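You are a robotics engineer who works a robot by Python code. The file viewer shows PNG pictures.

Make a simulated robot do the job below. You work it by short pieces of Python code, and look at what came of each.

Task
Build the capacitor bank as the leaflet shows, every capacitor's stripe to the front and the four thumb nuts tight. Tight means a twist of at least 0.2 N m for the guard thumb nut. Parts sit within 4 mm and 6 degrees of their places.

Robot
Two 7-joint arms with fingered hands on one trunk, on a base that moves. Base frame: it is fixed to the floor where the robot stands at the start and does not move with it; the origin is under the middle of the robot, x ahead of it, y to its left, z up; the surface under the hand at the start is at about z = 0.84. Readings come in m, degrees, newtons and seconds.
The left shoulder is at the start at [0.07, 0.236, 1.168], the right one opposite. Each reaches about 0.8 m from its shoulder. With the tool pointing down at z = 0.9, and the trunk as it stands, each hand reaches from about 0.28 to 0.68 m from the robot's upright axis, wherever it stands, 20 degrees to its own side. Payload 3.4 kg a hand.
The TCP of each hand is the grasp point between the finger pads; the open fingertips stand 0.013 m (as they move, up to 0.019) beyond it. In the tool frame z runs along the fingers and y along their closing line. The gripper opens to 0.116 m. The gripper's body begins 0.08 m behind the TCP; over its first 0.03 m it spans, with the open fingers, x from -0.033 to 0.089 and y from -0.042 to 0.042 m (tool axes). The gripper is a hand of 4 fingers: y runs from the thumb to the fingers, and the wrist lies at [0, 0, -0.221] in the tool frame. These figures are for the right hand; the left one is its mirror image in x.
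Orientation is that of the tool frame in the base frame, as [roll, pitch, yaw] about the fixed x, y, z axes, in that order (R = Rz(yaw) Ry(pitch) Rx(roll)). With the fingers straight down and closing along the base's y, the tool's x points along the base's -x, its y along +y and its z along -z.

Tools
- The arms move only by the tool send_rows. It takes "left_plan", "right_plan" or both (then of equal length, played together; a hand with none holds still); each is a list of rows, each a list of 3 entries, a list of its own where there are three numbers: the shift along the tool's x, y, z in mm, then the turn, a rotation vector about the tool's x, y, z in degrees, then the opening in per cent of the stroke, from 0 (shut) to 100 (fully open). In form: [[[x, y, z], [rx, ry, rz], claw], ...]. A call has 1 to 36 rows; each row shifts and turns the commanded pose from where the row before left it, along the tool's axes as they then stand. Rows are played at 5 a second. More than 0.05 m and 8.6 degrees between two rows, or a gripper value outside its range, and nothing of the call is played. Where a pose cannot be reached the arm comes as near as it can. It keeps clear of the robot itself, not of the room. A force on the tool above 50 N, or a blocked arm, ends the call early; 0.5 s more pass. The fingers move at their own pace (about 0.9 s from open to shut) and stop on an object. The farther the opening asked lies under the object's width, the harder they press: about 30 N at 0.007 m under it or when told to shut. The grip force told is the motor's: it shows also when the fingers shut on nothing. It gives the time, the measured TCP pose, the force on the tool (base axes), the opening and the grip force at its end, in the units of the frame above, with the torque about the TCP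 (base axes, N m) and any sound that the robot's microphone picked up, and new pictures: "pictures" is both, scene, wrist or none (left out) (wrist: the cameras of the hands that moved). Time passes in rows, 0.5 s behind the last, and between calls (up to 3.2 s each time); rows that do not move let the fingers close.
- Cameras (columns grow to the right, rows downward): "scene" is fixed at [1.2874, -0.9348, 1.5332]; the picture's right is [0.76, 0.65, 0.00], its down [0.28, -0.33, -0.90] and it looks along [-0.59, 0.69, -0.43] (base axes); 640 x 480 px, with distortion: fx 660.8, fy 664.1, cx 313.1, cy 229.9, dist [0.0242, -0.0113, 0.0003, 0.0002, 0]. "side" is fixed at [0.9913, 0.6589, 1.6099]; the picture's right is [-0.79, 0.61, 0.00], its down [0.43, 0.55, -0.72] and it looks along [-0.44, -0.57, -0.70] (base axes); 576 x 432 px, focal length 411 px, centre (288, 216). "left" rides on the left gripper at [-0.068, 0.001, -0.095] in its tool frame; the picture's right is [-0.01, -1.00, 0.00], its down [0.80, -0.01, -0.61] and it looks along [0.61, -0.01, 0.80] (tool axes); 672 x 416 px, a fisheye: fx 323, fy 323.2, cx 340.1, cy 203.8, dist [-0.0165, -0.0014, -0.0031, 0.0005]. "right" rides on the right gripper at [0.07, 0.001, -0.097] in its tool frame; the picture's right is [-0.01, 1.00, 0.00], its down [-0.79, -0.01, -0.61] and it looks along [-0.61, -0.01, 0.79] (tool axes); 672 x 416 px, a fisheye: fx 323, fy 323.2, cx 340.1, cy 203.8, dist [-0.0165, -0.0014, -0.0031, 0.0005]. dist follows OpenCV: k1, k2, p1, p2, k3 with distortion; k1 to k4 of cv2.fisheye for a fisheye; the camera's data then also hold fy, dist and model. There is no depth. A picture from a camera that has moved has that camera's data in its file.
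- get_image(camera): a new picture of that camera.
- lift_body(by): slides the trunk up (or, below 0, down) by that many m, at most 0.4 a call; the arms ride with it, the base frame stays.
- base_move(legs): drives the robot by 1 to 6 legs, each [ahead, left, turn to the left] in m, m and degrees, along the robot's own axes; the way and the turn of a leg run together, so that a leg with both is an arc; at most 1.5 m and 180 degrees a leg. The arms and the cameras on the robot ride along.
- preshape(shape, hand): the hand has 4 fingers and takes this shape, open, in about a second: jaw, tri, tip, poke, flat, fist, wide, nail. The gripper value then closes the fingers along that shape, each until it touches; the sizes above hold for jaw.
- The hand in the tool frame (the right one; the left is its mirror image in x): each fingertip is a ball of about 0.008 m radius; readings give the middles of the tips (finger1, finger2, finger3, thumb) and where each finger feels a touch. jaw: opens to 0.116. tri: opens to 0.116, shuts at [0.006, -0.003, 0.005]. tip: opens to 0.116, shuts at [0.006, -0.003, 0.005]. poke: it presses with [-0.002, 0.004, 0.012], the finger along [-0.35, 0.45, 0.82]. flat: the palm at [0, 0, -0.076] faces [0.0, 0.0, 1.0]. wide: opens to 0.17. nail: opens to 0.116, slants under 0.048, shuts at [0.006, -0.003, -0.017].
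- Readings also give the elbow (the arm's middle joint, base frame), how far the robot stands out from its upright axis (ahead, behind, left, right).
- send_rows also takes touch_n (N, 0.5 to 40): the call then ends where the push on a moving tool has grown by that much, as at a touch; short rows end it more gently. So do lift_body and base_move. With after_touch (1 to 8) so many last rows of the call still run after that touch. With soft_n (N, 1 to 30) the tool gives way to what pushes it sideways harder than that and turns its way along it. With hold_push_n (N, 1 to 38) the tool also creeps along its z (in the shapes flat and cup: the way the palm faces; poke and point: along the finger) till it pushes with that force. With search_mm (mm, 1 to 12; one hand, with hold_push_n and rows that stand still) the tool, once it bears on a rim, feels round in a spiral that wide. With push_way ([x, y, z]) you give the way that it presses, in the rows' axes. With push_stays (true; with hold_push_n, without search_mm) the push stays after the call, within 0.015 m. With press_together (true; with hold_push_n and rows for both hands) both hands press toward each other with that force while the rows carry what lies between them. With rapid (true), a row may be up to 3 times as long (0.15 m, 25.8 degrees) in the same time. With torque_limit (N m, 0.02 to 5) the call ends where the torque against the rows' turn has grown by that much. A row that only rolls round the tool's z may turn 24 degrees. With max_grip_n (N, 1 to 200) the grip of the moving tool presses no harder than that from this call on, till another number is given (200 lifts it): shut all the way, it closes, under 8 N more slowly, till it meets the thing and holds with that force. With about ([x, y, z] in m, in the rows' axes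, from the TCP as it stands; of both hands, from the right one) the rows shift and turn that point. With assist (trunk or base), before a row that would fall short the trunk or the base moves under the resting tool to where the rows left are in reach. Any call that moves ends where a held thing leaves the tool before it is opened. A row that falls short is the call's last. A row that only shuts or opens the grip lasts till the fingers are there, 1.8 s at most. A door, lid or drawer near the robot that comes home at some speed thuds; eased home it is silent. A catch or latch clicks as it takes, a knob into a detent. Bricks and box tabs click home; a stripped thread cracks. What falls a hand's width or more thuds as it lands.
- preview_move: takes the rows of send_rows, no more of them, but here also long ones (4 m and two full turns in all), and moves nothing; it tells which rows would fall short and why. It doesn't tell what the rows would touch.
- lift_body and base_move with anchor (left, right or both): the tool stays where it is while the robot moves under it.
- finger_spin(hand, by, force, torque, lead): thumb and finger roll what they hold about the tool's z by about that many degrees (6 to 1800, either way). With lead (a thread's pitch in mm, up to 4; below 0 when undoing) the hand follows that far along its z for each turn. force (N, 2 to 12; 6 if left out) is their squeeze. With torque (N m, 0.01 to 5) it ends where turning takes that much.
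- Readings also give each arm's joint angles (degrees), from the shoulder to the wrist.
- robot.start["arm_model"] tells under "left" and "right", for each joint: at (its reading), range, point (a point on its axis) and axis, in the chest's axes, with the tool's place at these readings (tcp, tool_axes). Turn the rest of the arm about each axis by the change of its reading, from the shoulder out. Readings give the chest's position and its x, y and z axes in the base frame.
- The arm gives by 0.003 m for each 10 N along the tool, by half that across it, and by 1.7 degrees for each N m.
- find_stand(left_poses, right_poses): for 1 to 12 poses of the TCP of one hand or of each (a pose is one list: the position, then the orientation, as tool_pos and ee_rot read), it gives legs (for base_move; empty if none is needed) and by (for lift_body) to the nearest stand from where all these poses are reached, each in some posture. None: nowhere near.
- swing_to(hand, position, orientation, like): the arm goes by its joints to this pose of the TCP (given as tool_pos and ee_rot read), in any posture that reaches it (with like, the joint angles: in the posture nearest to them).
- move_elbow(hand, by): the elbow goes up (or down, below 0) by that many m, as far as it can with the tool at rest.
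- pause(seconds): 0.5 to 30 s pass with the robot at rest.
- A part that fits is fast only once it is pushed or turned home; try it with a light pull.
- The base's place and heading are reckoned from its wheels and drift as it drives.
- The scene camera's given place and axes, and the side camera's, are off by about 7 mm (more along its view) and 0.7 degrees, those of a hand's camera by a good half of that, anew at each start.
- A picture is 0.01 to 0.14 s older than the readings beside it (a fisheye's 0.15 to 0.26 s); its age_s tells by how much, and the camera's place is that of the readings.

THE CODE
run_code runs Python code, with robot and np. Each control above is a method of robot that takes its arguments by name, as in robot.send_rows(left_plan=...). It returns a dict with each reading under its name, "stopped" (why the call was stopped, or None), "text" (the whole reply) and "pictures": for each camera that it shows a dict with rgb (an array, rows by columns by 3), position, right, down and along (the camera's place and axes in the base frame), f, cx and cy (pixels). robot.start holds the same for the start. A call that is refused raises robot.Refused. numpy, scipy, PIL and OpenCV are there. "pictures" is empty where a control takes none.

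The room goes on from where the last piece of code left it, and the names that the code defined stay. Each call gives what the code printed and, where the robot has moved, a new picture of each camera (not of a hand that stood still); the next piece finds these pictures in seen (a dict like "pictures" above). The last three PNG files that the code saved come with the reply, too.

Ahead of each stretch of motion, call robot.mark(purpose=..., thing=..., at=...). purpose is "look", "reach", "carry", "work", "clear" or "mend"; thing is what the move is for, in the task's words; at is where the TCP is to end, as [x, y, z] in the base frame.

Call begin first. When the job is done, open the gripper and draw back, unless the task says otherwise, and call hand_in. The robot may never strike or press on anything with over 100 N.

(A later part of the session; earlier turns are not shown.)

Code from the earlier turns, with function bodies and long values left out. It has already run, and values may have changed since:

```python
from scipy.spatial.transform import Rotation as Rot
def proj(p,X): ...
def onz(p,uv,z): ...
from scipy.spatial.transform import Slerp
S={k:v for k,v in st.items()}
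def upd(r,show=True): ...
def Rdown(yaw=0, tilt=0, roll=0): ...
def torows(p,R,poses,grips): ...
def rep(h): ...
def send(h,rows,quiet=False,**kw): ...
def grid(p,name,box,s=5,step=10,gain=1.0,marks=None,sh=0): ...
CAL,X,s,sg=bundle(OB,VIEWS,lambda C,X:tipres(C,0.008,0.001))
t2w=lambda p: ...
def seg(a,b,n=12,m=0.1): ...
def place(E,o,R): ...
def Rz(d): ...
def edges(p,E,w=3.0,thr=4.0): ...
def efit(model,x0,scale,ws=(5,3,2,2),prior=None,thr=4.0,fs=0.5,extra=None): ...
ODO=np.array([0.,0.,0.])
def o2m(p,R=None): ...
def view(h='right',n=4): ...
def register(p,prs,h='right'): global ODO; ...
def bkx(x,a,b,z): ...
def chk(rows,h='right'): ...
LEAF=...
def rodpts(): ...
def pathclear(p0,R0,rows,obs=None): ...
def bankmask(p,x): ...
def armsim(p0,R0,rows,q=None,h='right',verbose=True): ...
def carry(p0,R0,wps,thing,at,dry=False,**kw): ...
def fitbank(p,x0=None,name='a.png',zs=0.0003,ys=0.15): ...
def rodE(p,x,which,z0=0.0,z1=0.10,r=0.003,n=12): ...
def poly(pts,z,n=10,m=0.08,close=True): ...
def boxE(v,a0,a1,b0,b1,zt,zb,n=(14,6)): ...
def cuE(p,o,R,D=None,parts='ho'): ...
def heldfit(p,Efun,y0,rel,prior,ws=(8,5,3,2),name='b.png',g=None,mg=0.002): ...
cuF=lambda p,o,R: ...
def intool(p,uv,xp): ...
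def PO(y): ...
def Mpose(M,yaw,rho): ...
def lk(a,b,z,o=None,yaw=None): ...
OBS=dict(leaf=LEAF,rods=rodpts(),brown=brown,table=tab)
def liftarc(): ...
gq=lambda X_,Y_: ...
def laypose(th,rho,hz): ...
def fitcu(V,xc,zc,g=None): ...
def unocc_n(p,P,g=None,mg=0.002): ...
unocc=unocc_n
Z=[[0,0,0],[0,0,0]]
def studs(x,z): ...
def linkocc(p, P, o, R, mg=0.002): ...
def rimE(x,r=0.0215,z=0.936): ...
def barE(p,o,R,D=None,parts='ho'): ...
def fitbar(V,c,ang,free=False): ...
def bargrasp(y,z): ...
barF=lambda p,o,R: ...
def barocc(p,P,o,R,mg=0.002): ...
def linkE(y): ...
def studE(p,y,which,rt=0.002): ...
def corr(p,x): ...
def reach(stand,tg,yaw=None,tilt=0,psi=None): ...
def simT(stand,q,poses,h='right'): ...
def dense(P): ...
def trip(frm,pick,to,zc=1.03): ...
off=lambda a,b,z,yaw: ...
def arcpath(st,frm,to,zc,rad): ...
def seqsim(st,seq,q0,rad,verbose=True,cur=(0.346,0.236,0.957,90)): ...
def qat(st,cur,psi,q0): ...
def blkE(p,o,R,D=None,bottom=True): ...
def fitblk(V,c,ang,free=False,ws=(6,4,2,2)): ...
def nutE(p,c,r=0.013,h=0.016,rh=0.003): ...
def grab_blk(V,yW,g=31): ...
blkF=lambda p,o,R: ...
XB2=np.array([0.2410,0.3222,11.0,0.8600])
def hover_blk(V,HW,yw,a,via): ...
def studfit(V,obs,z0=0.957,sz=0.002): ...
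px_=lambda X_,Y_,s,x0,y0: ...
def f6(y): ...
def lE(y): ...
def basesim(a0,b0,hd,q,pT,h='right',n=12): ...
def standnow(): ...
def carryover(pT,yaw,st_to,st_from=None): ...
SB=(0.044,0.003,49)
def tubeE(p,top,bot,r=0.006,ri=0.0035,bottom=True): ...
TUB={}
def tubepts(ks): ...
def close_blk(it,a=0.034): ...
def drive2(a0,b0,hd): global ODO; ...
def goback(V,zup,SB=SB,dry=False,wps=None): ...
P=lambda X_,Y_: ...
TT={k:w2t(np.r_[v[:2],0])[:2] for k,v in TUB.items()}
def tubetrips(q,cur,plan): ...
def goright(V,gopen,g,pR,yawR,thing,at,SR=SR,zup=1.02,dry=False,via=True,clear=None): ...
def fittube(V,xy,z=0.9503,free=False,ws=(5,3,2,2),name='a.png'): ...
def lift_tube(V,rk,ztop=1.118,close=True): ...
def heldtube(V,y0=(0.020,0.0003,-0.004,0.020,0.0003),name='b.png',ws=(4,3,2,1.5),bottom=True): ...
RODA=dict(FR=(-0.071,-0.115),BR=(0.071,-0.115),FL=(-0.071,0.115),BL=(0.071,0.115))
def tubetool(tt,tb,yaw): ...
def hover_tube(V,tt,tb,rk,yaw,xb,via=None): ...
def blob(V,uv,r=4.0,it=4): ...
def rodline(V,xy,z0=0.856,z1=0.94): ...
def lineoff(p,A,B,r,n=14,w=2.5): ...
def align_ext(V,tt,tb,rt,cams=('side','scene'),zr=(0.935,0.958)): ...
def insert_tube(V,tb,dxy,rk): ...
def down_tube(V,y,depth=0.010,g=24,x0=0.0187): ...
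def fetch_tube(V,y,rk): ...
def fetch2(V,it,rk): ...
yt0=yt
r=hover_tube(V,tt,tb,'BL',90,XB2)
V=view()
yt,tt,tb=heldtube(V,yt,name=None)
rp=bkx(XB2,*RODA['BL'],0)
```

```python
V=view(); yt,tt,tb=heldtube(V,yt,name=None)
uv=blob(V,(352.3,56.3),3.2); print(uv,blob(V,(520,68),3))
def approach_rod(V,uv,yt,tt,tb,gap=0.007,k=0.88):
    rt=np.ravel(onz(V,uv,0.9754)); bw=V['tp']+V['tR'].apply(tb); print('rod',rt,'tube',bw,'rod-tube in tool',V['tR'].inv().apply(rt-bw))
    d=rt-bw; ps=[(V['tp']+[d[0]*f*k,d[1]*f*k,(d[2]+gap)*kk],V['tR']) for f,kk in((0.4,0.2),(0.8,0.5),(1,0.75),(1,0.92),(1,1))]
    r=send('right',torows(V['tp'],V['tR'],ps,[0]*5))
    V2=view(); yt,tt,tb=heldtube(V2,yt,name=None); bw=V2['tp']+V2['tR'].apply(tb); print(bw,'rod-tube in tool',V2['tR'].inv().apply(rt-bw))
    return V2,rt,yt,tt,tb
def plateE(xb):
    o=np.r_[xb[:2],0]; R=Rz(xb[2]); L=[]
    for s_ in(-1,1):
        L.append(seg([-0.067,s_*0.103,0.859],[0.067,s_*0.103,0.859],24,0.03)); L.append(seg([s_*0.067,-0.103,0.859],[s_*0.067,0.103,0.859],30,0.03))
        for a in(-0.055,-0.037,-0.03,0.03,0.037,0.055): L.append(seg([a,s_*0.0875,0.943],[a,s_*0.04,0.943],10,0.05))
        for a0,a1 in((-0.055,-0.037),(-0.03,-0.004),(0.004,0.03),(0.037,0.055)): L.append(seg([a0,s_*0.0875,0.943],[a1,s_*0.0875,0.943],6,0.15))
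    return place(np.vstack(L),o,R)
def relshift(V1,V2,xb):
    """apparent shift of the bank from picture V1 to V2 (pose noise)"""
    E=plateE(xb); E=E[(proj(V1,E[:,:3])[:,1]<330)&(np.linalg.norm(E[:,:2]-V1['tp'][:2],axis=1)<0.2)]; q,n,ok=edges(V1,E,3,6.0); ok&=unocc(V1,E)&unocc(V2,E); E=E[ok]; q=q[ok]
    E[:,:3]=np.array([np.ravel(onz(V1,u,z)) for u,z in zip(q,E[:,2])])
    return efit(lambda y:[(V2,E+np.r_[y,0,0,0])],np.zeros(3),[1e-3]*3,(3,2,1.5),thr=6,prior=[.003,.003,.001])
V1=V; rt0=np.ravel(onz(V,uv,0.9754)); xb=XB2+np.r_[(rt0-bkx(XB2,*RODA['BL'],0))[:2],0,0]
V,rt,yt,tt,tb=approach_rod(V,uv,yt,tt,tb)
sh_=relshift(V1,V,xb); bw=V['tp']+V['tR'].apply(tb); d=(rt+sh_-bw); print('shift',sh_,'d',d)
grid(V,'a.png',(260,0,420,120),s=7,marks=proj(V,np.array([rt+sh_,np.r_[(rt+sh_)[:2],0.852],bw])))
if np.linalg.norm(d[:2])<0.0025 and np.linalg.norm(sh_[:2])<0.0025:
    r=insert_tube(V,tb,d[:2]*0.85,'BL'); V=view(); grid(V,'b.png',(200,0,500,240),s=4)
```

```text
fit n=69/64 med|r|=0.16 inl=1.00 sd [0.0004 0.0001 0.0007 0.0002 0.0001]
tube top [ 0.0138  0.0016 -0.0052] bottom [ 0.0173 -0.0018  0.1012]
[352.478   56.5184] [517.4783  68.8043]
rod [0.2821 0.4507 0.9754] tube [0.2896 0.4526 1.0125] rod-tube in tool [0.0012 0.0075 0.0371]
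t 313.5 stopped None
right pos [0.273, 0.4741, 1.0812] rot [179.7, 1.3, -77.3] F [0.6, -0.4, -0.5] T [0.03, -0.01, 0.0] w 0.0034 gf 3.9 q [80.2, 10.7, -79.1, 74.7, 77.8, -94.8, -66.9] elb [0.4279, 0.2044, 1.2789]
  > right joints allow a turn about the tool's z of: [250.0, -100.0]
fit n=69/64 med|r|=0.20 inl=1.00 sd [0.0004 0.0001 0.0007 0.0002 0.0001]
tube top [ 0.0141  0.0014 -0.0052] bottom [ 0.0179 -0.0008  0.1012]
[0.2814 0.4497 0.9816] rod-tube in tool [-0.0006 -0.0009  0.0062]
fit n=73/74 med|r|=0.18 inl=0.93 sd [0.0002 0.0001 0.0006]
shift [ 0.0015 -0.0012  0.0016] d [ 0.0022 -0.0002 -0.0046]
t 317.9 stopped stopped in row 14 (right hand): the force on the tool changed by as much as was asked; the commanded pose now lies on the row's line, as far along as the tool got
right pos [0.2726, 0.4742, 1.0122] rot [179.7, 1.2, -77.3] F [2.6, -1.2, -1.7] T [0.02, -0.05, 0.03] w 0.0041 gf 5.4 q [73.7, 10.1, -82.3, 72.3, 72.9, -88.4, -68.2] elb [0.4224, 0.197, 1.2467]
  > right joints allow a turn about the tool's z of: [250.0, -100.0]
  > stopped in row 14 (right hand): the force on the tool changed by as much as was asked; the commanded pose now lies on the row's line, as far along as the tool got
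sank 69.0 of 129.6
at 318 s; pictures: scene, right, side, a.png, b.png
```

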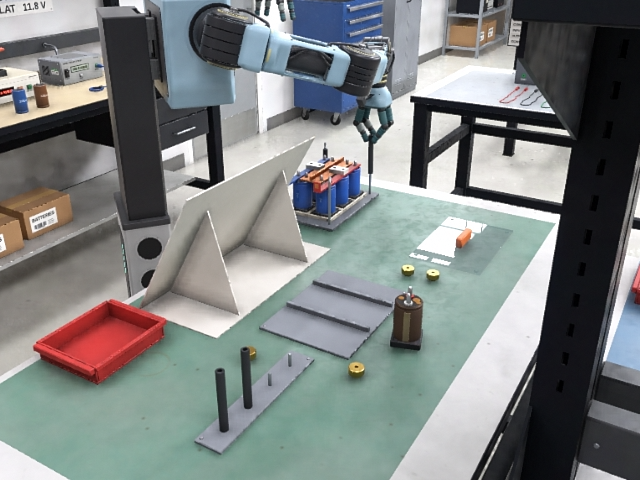

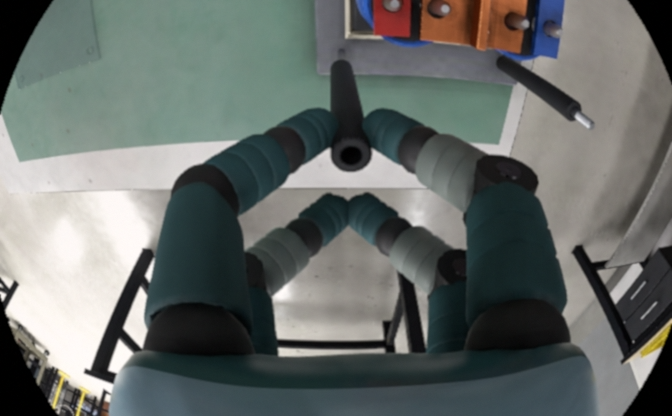

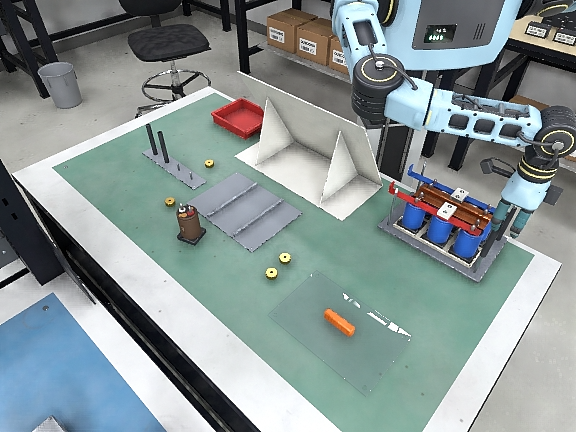

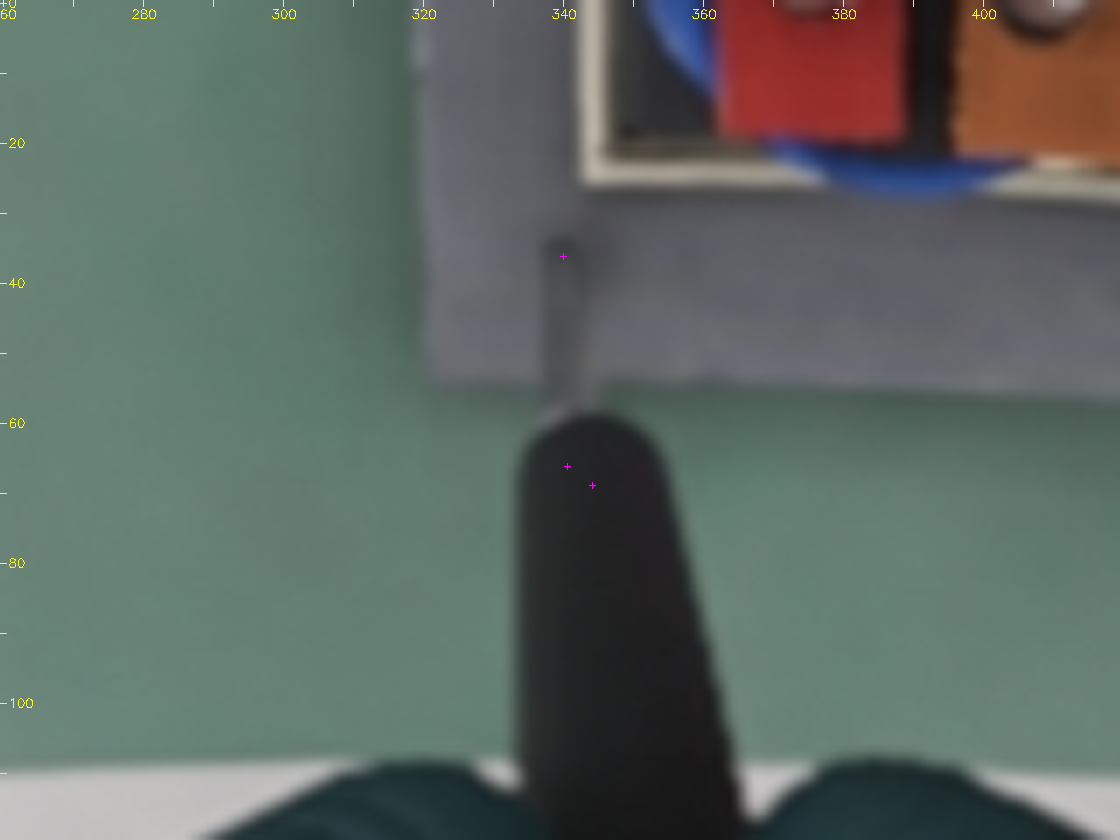

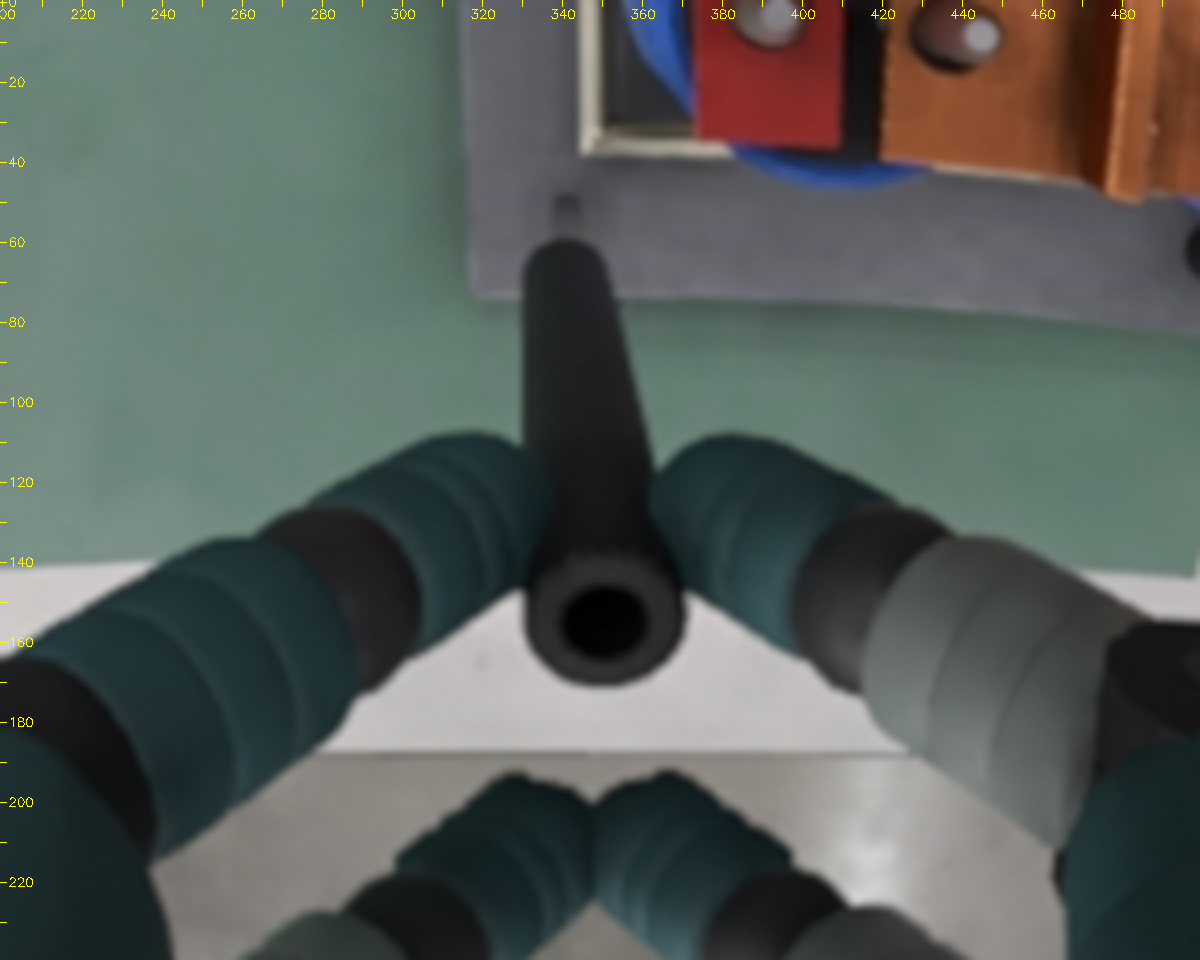

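```python
def slide_on(V,tb,dxy,touch=4):
    bw=V['tp']+V['tR'].apply(tb); tot=bw[2]-0.852+0.001; n=max(2,int(tot/0.008)); z1=S['right_tool_pos'][2]
    r=send('right',torows(V['tp'],V['tR'],[(V['tp']+[dxy[0],dxy[1],-z],V['tR']) for z in np.linspace(0,tot,n+1)[1:]],[0]*n),touch_n=touch); print('sank',round((z1-S['right_tool_pos'][2])*1e3,1),'of',round(tot*1e3-1,1)); return r
r=slide_on(V,tb,[0.0016,-0.0006])
V=view(); grid(V,'b.png',(200,0,500,240),s=4)
```

```text
t 320.9 stopped None
right pos [0.2751, 0.4728, 0.9519] rot [179.7, 1.2, -77.3] F [2.1, -1.6, 0.7] T [-0.04, -0.05, 0.06] w 0.0046 gf 7.6 q [68.2, 8.3, -84.8, 66.5, 69.1, -82.0, -70.9] elb [0.4127, 0.195, 1.2214]
  > right joints allow a turn about the tool's z of: [270.0, -100.0]
sank 60.3 of 59.9
at 321 s; pictures: scene, right, side, b.png
```

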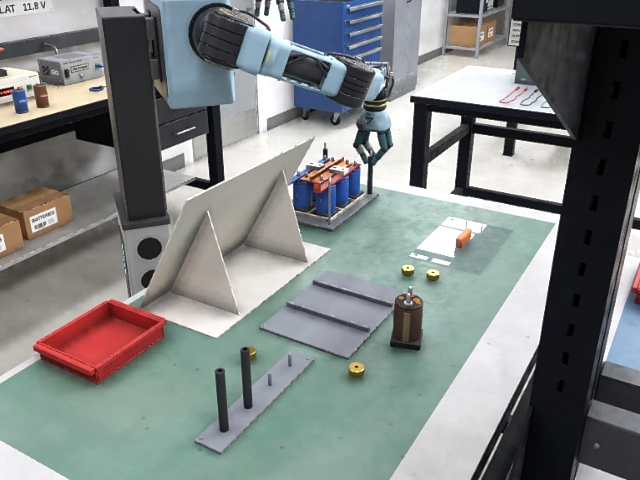

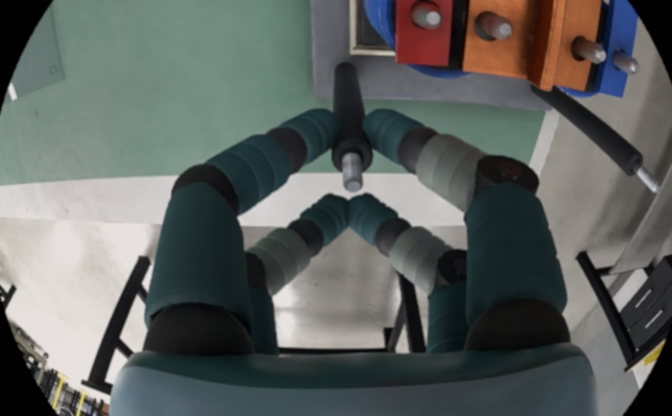

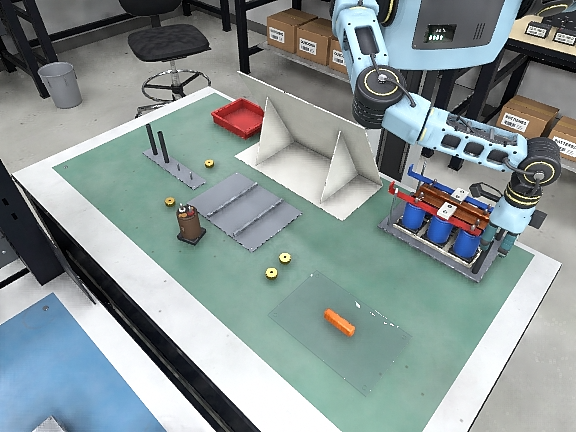

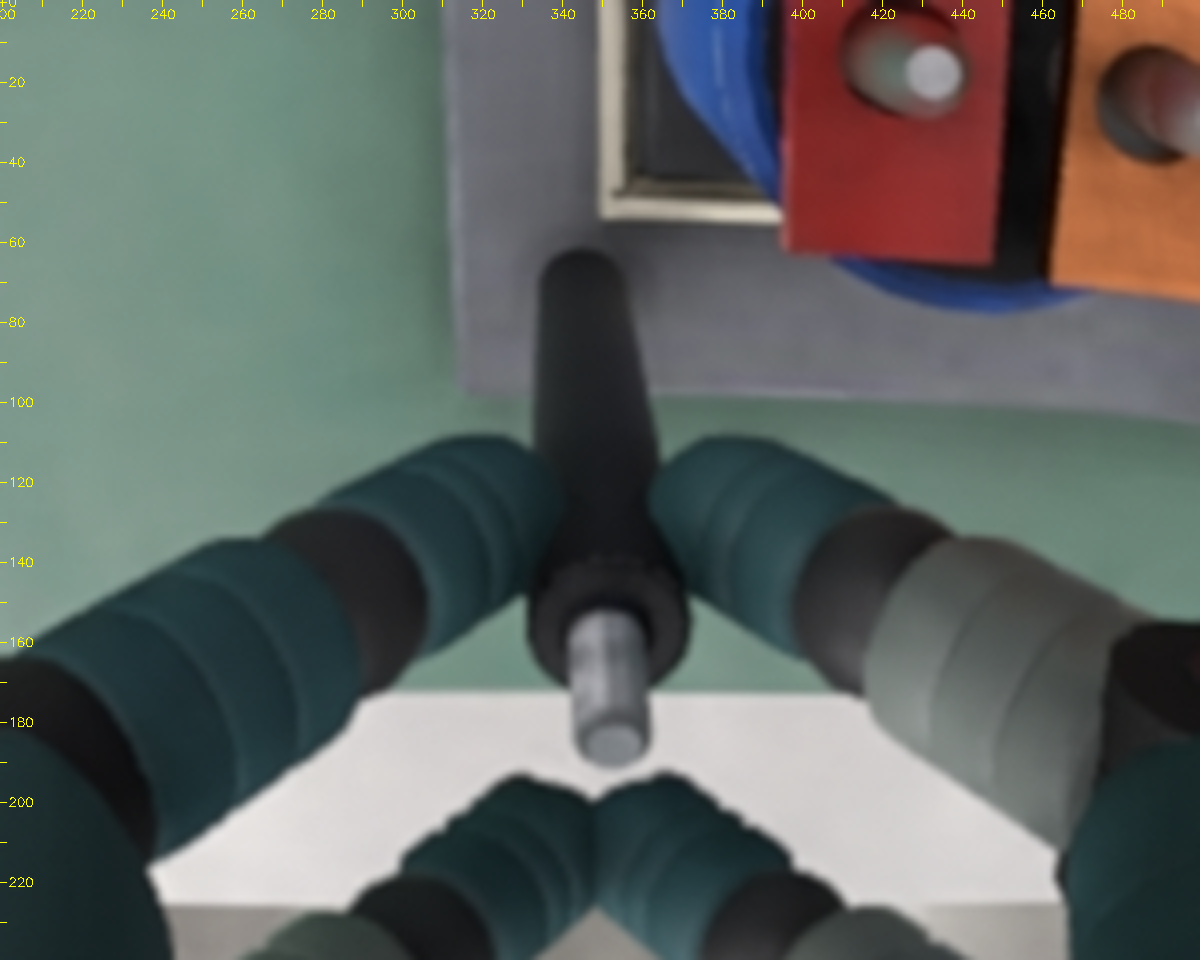

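```python
def rehead(seen_pt,true_pt):
    """turn the map estimate about the robot so that a seen point comes nearest to its true place, then shift the rest"""
    global ODO
    x,y,h=S['robot x, y, heading']; pm=o2m([x,y,0]); a=(seen_pt-pm)[:2]; b=(true_pt-pm)[:2]
    dth=np.degrees(np.arctan2(b[1],b[0])-np.arctan2(a[1],a[0])); ODO=ODO.copy(); ODO[2]+=dth; ODO[:2]+=(pm-o2m([x,y,0]))[:2]+b-Rz(dth).apply(np.r_[a,0])[:2]; print('dth',dth,ODO,standnow())
rehead(rt0,bkx(XB2,*RODA['BL'],0)); V=view()
OBS['tubes']=tubepts(['T3','T4'])
pk=off(*TT['T3'],1.0,-10)
r=goright(V,24,24,pk[:3],-10,'black tube',t2w([*pk[:2],0.945]),SR=(0.09,-0.16,-3),clear='black tube',via=False)
V=view(); uv=proj(V,TUB['T3'][None,:3])[0]; print(uv); grid(V,'b.png',(200,0,500,200),s=4,marks=proj(V,np.array([TUB['T3'][:3],TUB['T4'][:3]]))); y=fittube(V,TUB['T3'][:2],ws=(8,5,3,2))
```

```text
dth -0.7737573316504551 [-0.0029  0.0011 -2.0947] (np.float64(0.040590593432166526), np.float64(0.007846184317036022), np.float64(49.705290997324894), 1.32)
clearance mm,row,sphere {'leaf': (165, 7, 28), 'rods': (14, 0, 18), 'brown': (356, 10, 15), 'table': (106, 0, 12), 'tubes': (641, 10, 28)}
arm clearance mm 64 row 0 Dmax 0.508 q end [ 67.  53. -74.  85.  77. -86. -53.] psi -7 elbow [ 0.537  -0.0868  1.2512]
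11 [0.6163 0.2061 1.    ] 42.705290997324894
drive: leaflet clearance 94 tcp path [[0.61, 0.2, 1.0], [0.669, 0.012, 1.0], [0.679, -0.184, 1.0], [0.64, -0.377, 1.0]] [ 0.588 -0.497  1.   ] column a max 0.094
t 324.9 stopped None
right pos [0.5582, 0.3434, 0.999] rot [-180.0, 0.3, -123.7] F [0.4, -0.3, 0.0] T [-0.02, -0.02, 0.0] w 0.0274 gf 0.0 q [66.4, 53.0, -74.0, 84.4, 76.1, -85.3, -53.0] elb [0.5443, 0.0362, 1.2542]
  > right joints allow a turn about the tool's z of: [230.0, -120.0]
t 327.8 stopped None
leg [-0.0219 -0.18  ] -52.721107329523754 now [ 0.0922 -0.1578  0.    ] -3.2947090026751127 [0.571, 0.263, 0.581, 0.505] [0.1317, -0.1305, 1.3192]
right pos [0.6993, -0.3476, 1.0005] rot [-179.7, 0.3, -176.9] F [0.3, 0.0, 0.3] T [0.02, -0.03, 0.02] w 0.0274 gf 0.1 q [66.4, 53.0, -74.0, 84.5, 76.0, -85.3, -53.0] elb [0.4474, -0.5237, 1.2495]
ODO [-0.0048 -0.0006 -1.2838] (np.float64(0.09221704776462018), np.float64(-0.15782007420611371), np.float64(-2.4838090026751125), 1.3192)
[330.0685  83.7879]
fit n=56/64 med|r|=0.40 inl=0.64 sd [0.0009 0.0002 0.0031 0.0002 0.0002]
tube [ 0.6563 -0.3736  0.97    0.0046  0.0044] in tool [ 0.0301 -0.0095  0.0305]
a.png box (287, 10, 362, 116) s 8
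at 328 s; pictures: scene, right, left, side, b.png, a.png
```

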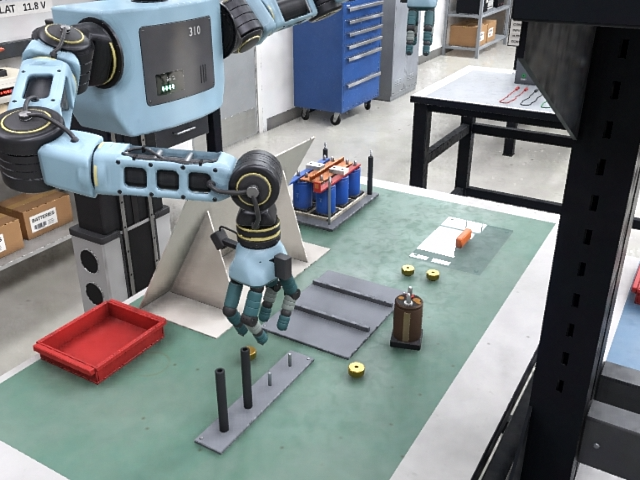

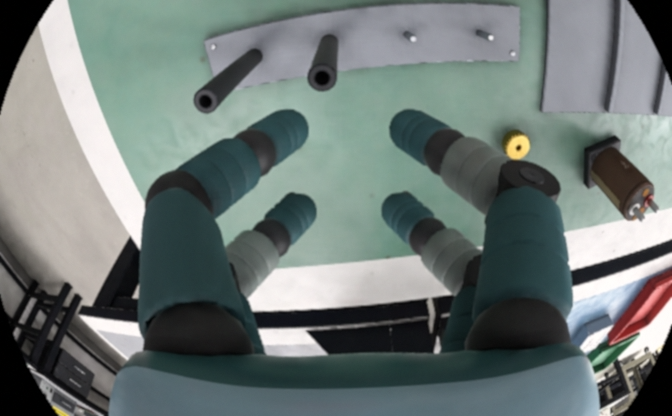

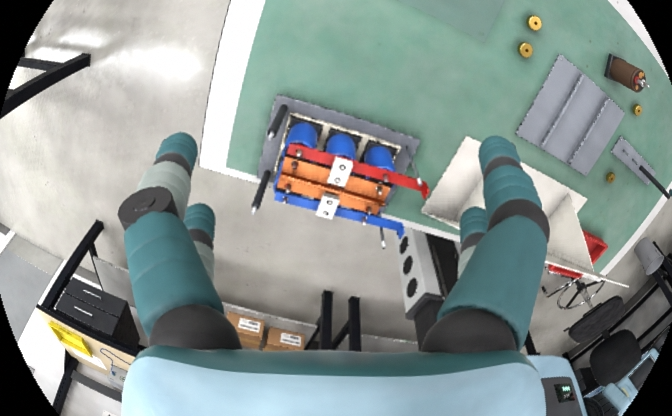

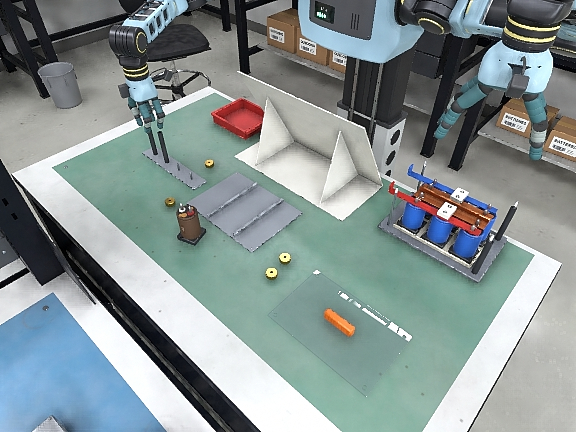

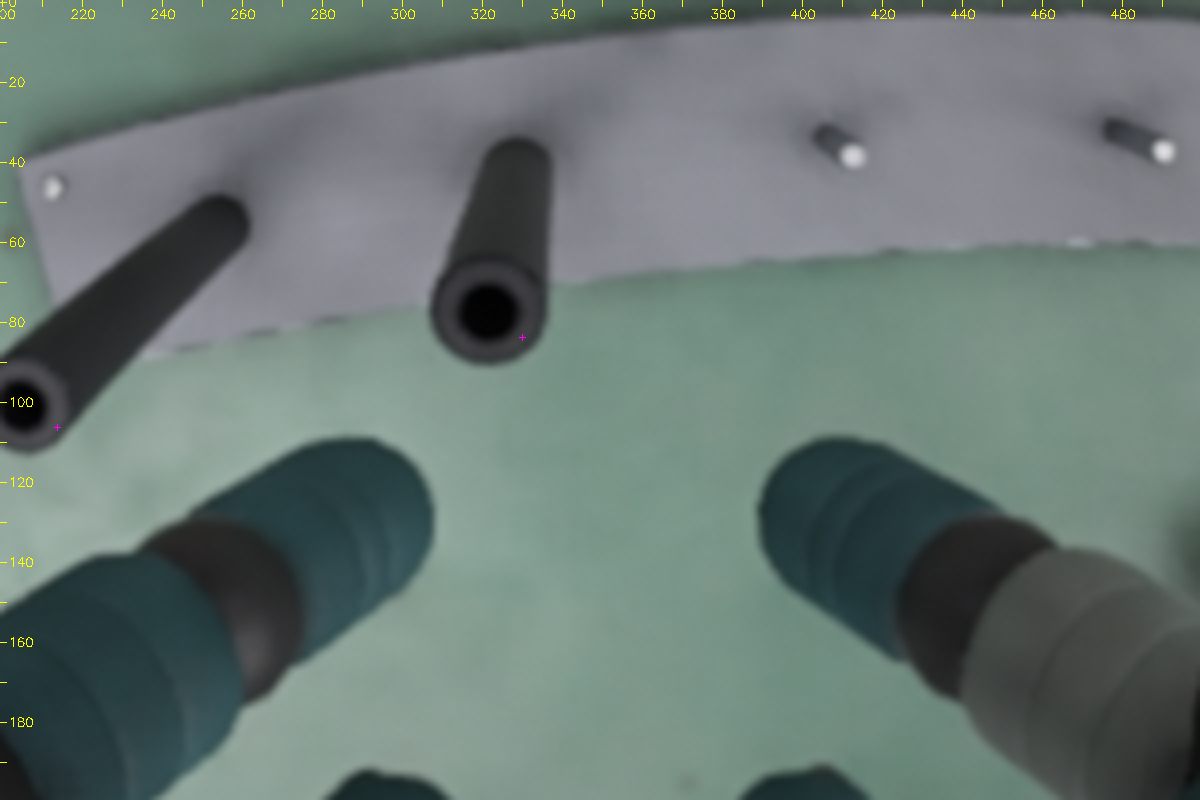

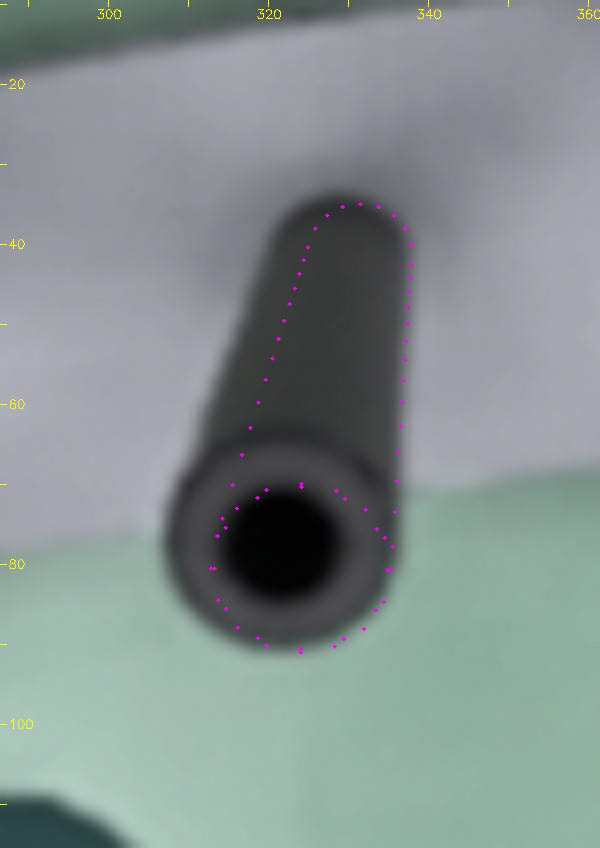

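```python
V=register(V,[(TUB['T3'][:3],(321.5,77.3)),(TUB['T4'][:3],(205.2,100.5)),(np.r_[X['N4'][:2],0.856],(517.5,147))])
y=fittube(V,TUB['T3'][:2],ws=(3,2,2)); assert abs(y[2]-0.9503)<0.002
def down_tube(V,y,depth=0.010,g=24,x0=0.0187):
    yaw=np.degrees(np.arctan2(*(V['tR'].apply([-1,0,0])[[1,0]]))); tR=Rdown(yaw)
    tp=y[:3]-tR.apply([x0,0,0.005-depth]); d=tp-V['tp']; n=np.linalg.norm(d[:2]); k_=max(0.7,1-0.0008/n); print('move',d)
    ps=[(V['tp']+[d[0]*f*k_,d[1]*f*k_,d[2]*k],Slerp([0,1],Rot.concatenate([V['tR'],tR]))(f)) for f,k in((0.45,0.12),(0.9,0.33),(1,0.58),(1,0.78),(1,0.92),(1,1))]
    return send('right',torows(V['tp'],V['tR'],ps,[g]*6),touch_n=4)
r=down_tube(V,y); V=view(); yt,tt,tb=heldtube(V,(0.0187,0.0,-0.005,0.0187,-0.0005),ws=(8,5,3,2,1.5))
```

```text
ODO [-0.0042 -0.0012 -0.8863] res [-0.1  0.1  0.5 -0.  -1.  -0.5]
fit n=69/64 med|r|=0.21 inl=0.91 sd [0.0005 0.0001 0.0017 0.0001 0.0001]
tube [ 0.6634 -0.3717  0.9512  0.0068  0.0035] in tool [ 0.0264 -0.0119  0.0494]
a.png box (281, 8, 363, 116) s 8
move [-0.0069 -0.0123 -0.0545]
t 331.0 stopped None
right pos [0.6925, -0.3604, 0.9466] rot [-179.8, 0.3, -176.9] F [0.6, -0.5, 0.4] T [-0.01, 0.02, -0.01] w 0.0274 gf 0.1 q [60.9, 52.8, -75.3, 81.7, 73.7, -78.6, -54.8] elb [0.4389, -0.5226, 1.2345]
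  > right joints allow a turn about the tool's z of: [230.0, -110.0]
fit n=69/64 med|r|=0.15 inl=1.00 sd [0.0004 0.0001 0.0007 0.0002 0.0001]
tube top [ 0.0191 -0.0006 -0.0047] bottom [ 0.0196 -0.0008  0.1018]
b.png box (305, 30, 388, 184) s 5.8441558441558445
at 331 s; pictures: scene, right, side, a.png, b.png
```

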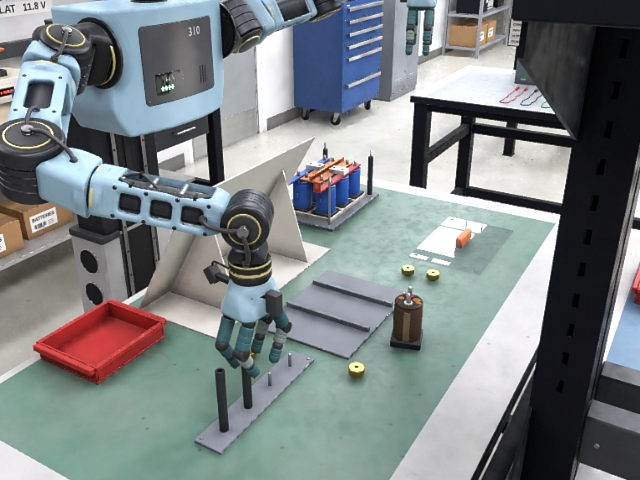

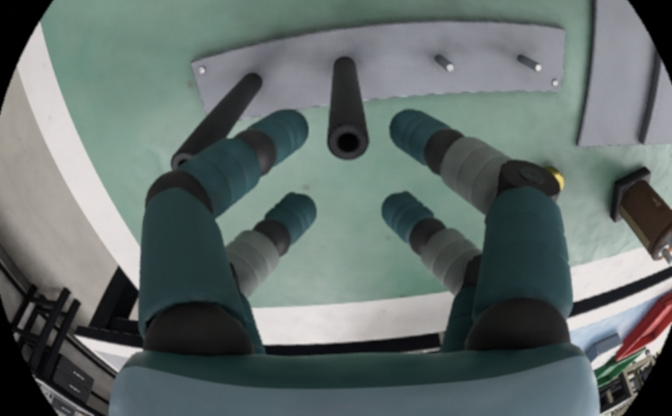

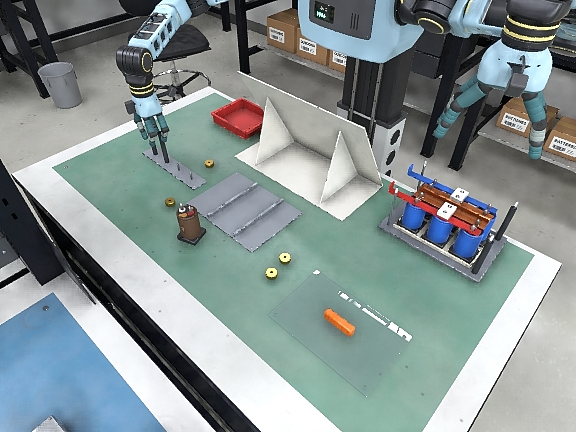

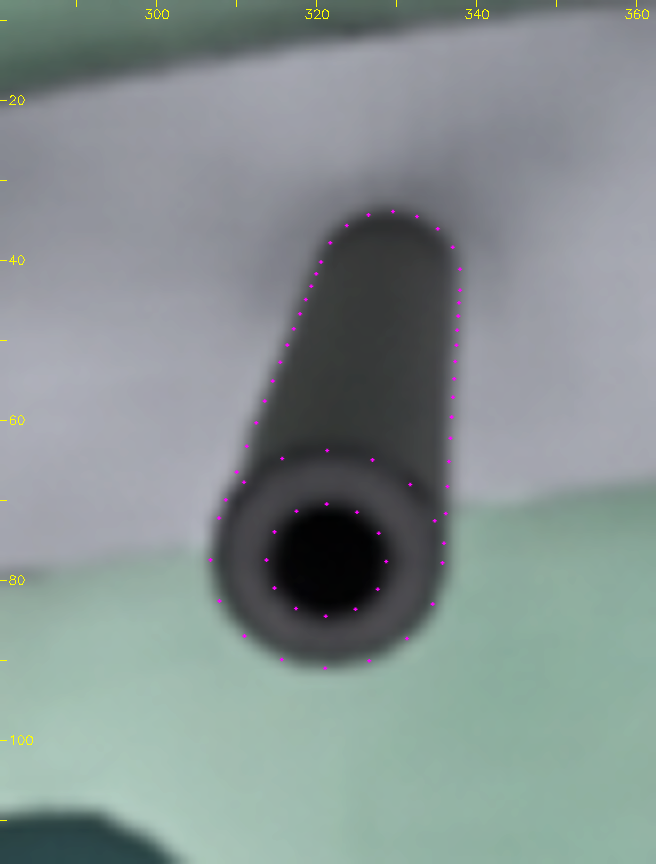

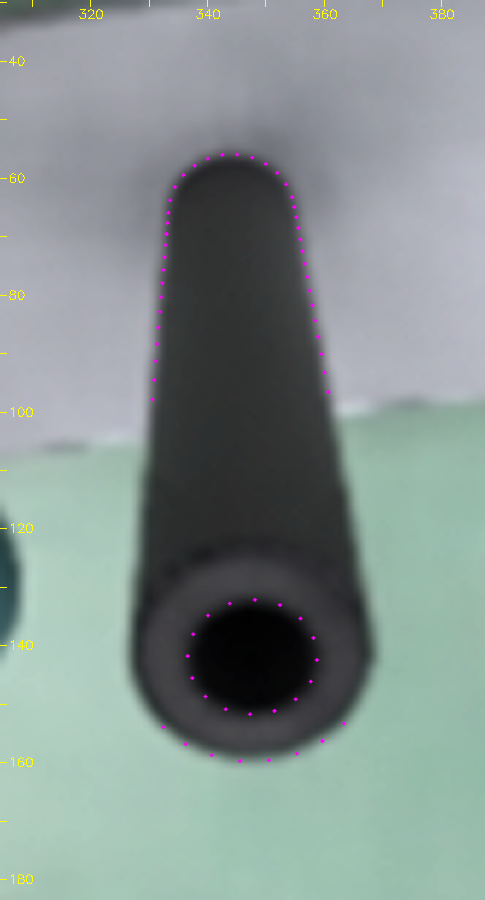

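```python
def pinch_lift(V,yt,rk,xn=0.0198):
    r=send('right',[[[float(np.clip((yt[0]-xn)*1000,-1.5,1.5)),float(np.clip(yt[1]*700,-1.5,1.5)),0],[0,0,0],0]]+[Z+[0]]*6,max_grip_n=8); print(S['right_fingertips'],S['right_touch'])
    assert S['right_touch'][0] is not None and S['right_touch'][3] is not None and S['right_grip_force']>2
    V=view(); yt,tt,tb=heldtube(V,yt,name=None,ws=(8,5,3,2,1.5)); assert abs(yt[0]-0.019)<0.0045
    r=lift_tube(V,rk,close=False); V=view(); yt,tt,tb=heldtube(V,yt,name=None,ws=(6,4,2,1.5))
    assert not r['stopped'] and basesim(*SB,np.array(S['right_joint angles']),None)>0.04
    r=drive2(*SB); V=view(); return (V,)+heldtube(V,yt,name=None)
V,yt,tt,tb=pinch_lift(V,yt,'BR')
r=hover_tube(V,tt,tb,'BR',0,XB2,via=[(t2w([0.49,0.20,1.118]),Rdown(30),0.05)])
V=view(); yt,tt,tb=heldtube(V,yt,name=None); rp=bkx(XB2,*RODA['BR'],0)
grid(V,'a.png',(260,0,420,120),s=7,marks=proj(V,np.array([np.r_[rp[:2],0.9754],np.r_[rp[:2],0.852]])))
```

```text
t 333.1 stopped None
right pos [0.6929, -0.3609, 0.9456] rot [-179.8, 0.3, -176.9] F [-1.0, 0.8, -0.1] T [0.01, 0.0, 0.01] w 0.0052 gf 7.4 q [60.9, 52.6, -75.3, 81.5, 73.7, -78.5, -54.9] elb [0.4395, -0.5205, 1.237]
  > right joints allow a turn about the tool's z of: [230.0, -110.0]
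[[0.0195, 0.0131, 0.0051], [-0.019, 0.0058, 0.0029], [-0.0186, -0.006, 0.0038], [0.0175, -0.0118, 0.0048]] [[0.0194, 0.0079, 0.0049], None, None, [0.0176, -0.0058, 0.0051]]
fit n=69/64 med|r|=0.13 inl=1.00 sd [0.0004 0.0001 0.0008 0.0002 0.0001]
tube top [ 0.0195  0.0014 -0.006 ] bottom [ 0.0199 -0.0011  0.1005]
t 335.6 stopped None
right pos [0.6932, -0.3605, 1.1164] rot [-179.9, -0.1, -176.9] F [0.7, 0.1, -0.6] T [0.01, -0.01, 0.0] w 0.0052 gf 7.7 q [76.0, 56.5, -67.8, 89.1, 82.0, -100.2, -52.7] elb [0.4437, -0.5367, 1.2886]
  > right joints allow a turn about the tool's z of: [220.0, -120.0]
fit n=69/64 med|r|=0.11 inl=1.00 sd [0.0003 0.0001 0.0006 0.0002 0.0001]
tube top [ 0.0195  0.0013 -0.0057] bottom [ 0.0196 -0.0012  0.1007]
drive: leaflet clearance 129 tcp path [[0.592, -0.499, 1.116], [0.661, -0.322, 1.116], [0.685, -0.133, 1.116], [0.662, 0.056, 1.116]] [0.622 0.176 1.116] column a max 0.095
t 338.8 stopped None
leg [0.019 0.173] 51.10160504080406 now [0.0412 0.0018 0.    ] 50.31372544070817 [0.565, 0.263, 0.581, 0.519] [0.046, 0.0168, 1.3202]
right pos [0.5684, 0.3229, 1.1167] rot [-179.9, 0.0, -124.4] F [-0.6, 0.5, -0.3] T [0.01, 0.01, 0.0] w 0.0052 gf 8.2 q [76.0, 56.5, -67.8, 89.1, 82.0, -100.3, -52.7] elb [0.556, 0.0185, 1.2911]
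ODO [-0.0044 -0.0005 -1.688 ] (np.float64(0.04120086947849038), np.float64(0.0018193864670307965), np.float64(49.512005440708165), 1.3202)
fit n=69/64 med|r|=0.15 inl=1.00 sd [0.0004 0.0001 0.0007 0.0002 0.0001]
tube top [ 0.0193  0.0013 -0.006 ] bottom [ 0.0194 -0.0015  0.1005]
rows 8
clearance mm,row,sphere {'leaf': (61, 7, 15), 'rods': (124, 7, 12)}
arm clearance mm 92 row 7 Dmax 0.439 q end [  70.   58.  -67.  136.   87. -101.   35.] psi -12 elbow [ 0.5403 -0.1131  1.2723]
t 340.9 stopped None
right pos [0.3552, 0.2347, 1.1104] rot [178.5, 0.2, -166.8] F [-0.1, 0.9, -0.4] T [0.0, 0.01, 0.03] w 0.0052 gf 8.6 q [69.2, 58.9, -66.4, 136.5, 85.6, -100.3, 34.1] elb [0.5576, 0.0047, 1.2748]
  > right joints allow a turn about the tool's z of: [140.0, -200.0]
fit n=69/64 med|r|=0.13 inl=1.00 sd [0.0003 0.0001 0.0006 0.0002 0.0001]
tube top [ 0.0193  0.0014 -0.0059] bottom [ 0.0196 -0.0015  0.1005]
at 341 s; pictures: scene, right, left, side, a.png
```

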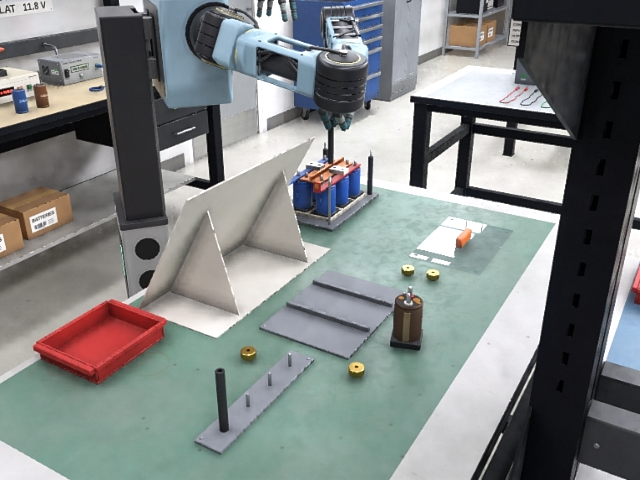

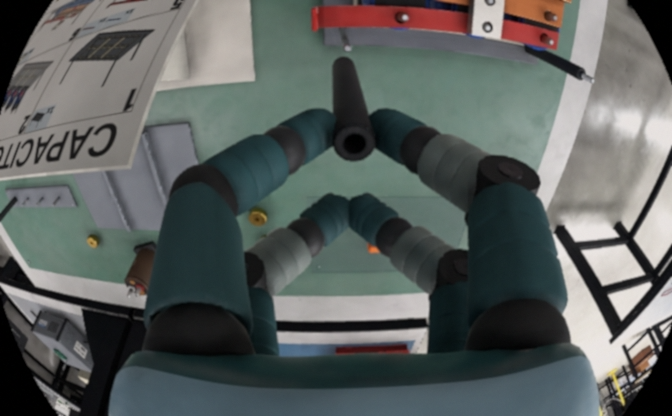

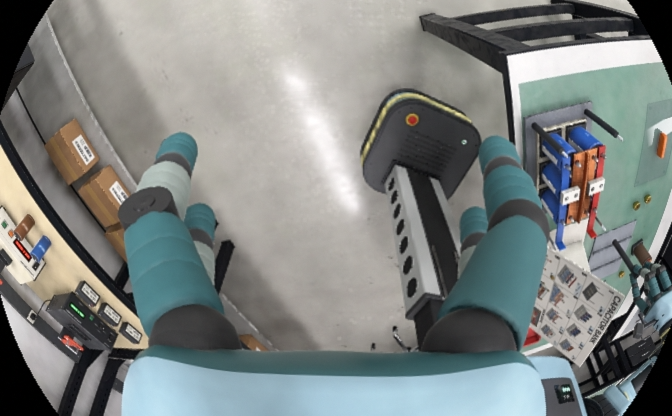

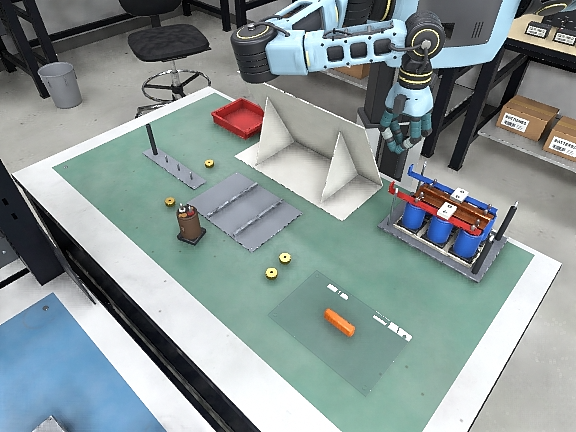

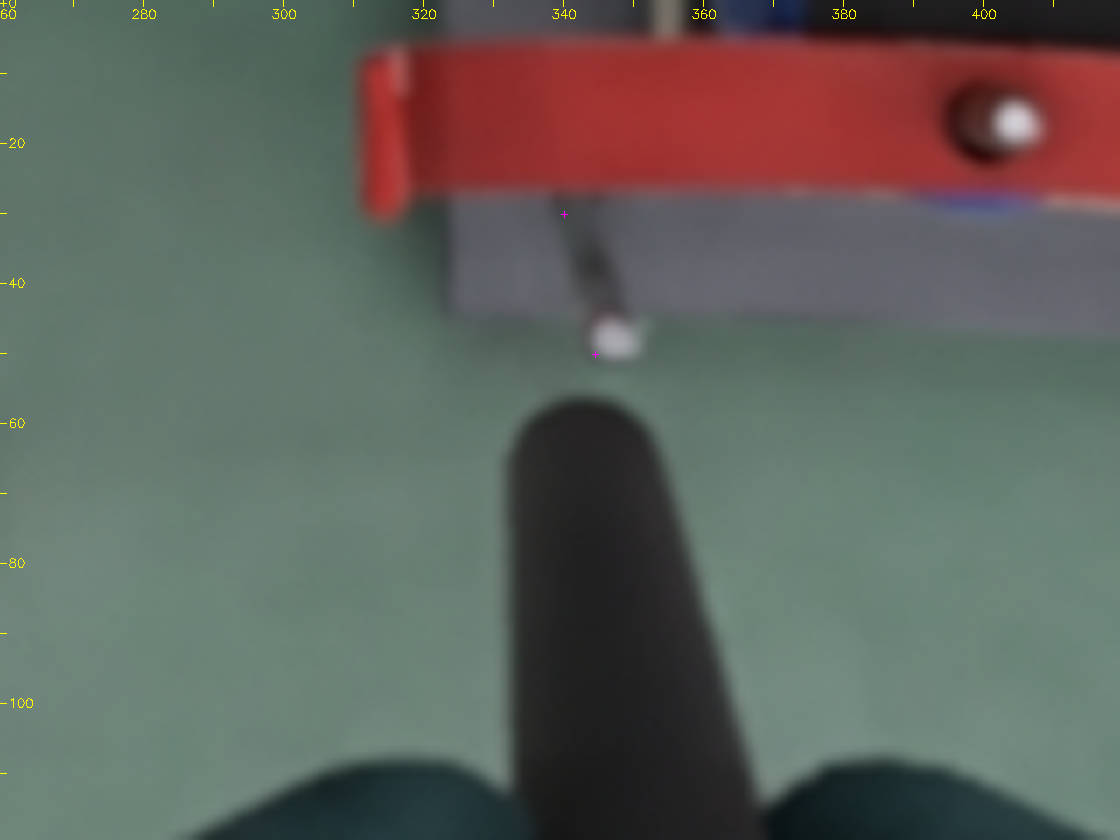

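```python
def put_tube(V,uv0,rk,yt,tt,tb):
    uv=blob(V,uv0,3.2); print(uv); rows=torows(V['tp'],V['tR'],[(V['tp']-[0,0,z],V['tR']) for z in np.linspace(0.02,0.162,8)],[0]*8); chk(rows); pathclear(V['tp'],V['tR'],rows,dict(leaf=LEAF)); ac,_=armsim(V['tp'],V['tR'],rows); assert ac>0.02
    V1=V; rt0=np.ravel(onz(V,uv,0.9754)); xb=XB2+np.r_[(rt0-bkx(XB2,*RODA[rk],0))[:2],0,0]
    V,rt,yt,tt,tb=approach_rod(V,uv,yt,tt,tb)
    sh_=relshift(V1,V,xb); bw=V['tp']+V['tR'].apply(tb); d=(rt+sh_-bw); print('shift',sh_,'d',d)
    grid(V,'a.png',(260,0,420,120),s=7,marks=proj(V,np.array([rt+sh_,np.r_[(rt+sh_)[:2],0.852],bw])))
    r=None
    if np.linalg.norm(d[:2])<0.0025 and np.linalg.norm(sh_[:2])<0.003:
        r=insert_tube(V,tb,d[:2]*0.95,rk); V=view(); grid(V,'b.png',(200,0,500,240),s=4)
    return V,rt0,r,tb
V,rt0,r,tb=put_tube(V,(347.3,48),'BR',yt,tt,tb)
```

```text
[347.4332  48.2091]
clearance mm,row,sphere {'leaf': (40, 5, 24)}
arm clearance mm 34 row 7 Dmax 0.307 q end [ 53.  57. -82. 128.  59. -82.  30.] psi -11 elbow [ 0.5229 -0.1275  1.2181]
rod [0.3308 0.2246 0.9754] tube [0.3373 0.2215 1.0103] rod-tube in tool [0.0058 0.0034 0.0349]
t 342.3 stopped None
right pos [0.3494, 0.2396, 1.0835] rot [178.5, 0.0, -166.7] F [-0.1, 0.4, 0.2] T [0.02, -0.04, -0.01] w 0.0052 gf 7.6 q [66.1, 57.5, -69.5, 135.7, 80.2, -97.8, 34.2] elb [0.552, 0.0092, 1.261]
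  > right joints allow a turn about the tool's z of: [140.0, -200.0]
fit n=69/64 med|r|=0.14 inl=1.00 sd [0.0003 0.0001 0.0006 0.0002 0.0001]
tube top [ 0.0194  0.0015 -0.0061] bottom [ 0.0196 -0.0015  0.1004]
[0.3318 0.2255 0.983 ] rod-tube in tool [ 0.0011 -0.0008  0.0076]
fit n=47/64 med|r|=0.25 inl=0.81 sd [0.0006 0.003  0.0022]
shift [0.0015 0.0002 0.0011] d [ 0.0005 -0.0006 -0.0065]
t 349.0 stopped stopped in row 20 (right hand): the force on the tool changed by as much as was asked; the commanded pose now lies on the row's line, as far along as the tool got
right pos [0.3507, 0.2387, 0.9546] rot [178.6, 0.1, -166.7] F [-3.2, 1.3, -0.6] T [-0.01, -0.02, -0.06] w 0.0048 gf 8.7 q [53.7, 56.3, -82.1, 127.5, 59.5, -83.0, 30.6] elb [0.5409, -0.0056, 1.2207]
  > right joints allow a turn about the tool's z of: [170.0, -210.0]
  > stopped in row 20 (right hand): the force on the tool changed by as much as was asked; the commanded pose now lies on the row's line, as far along as the tool got
sank 128.9 of 131.0
at 349 s; pictures: scene, right, side, a.png, b.png
```

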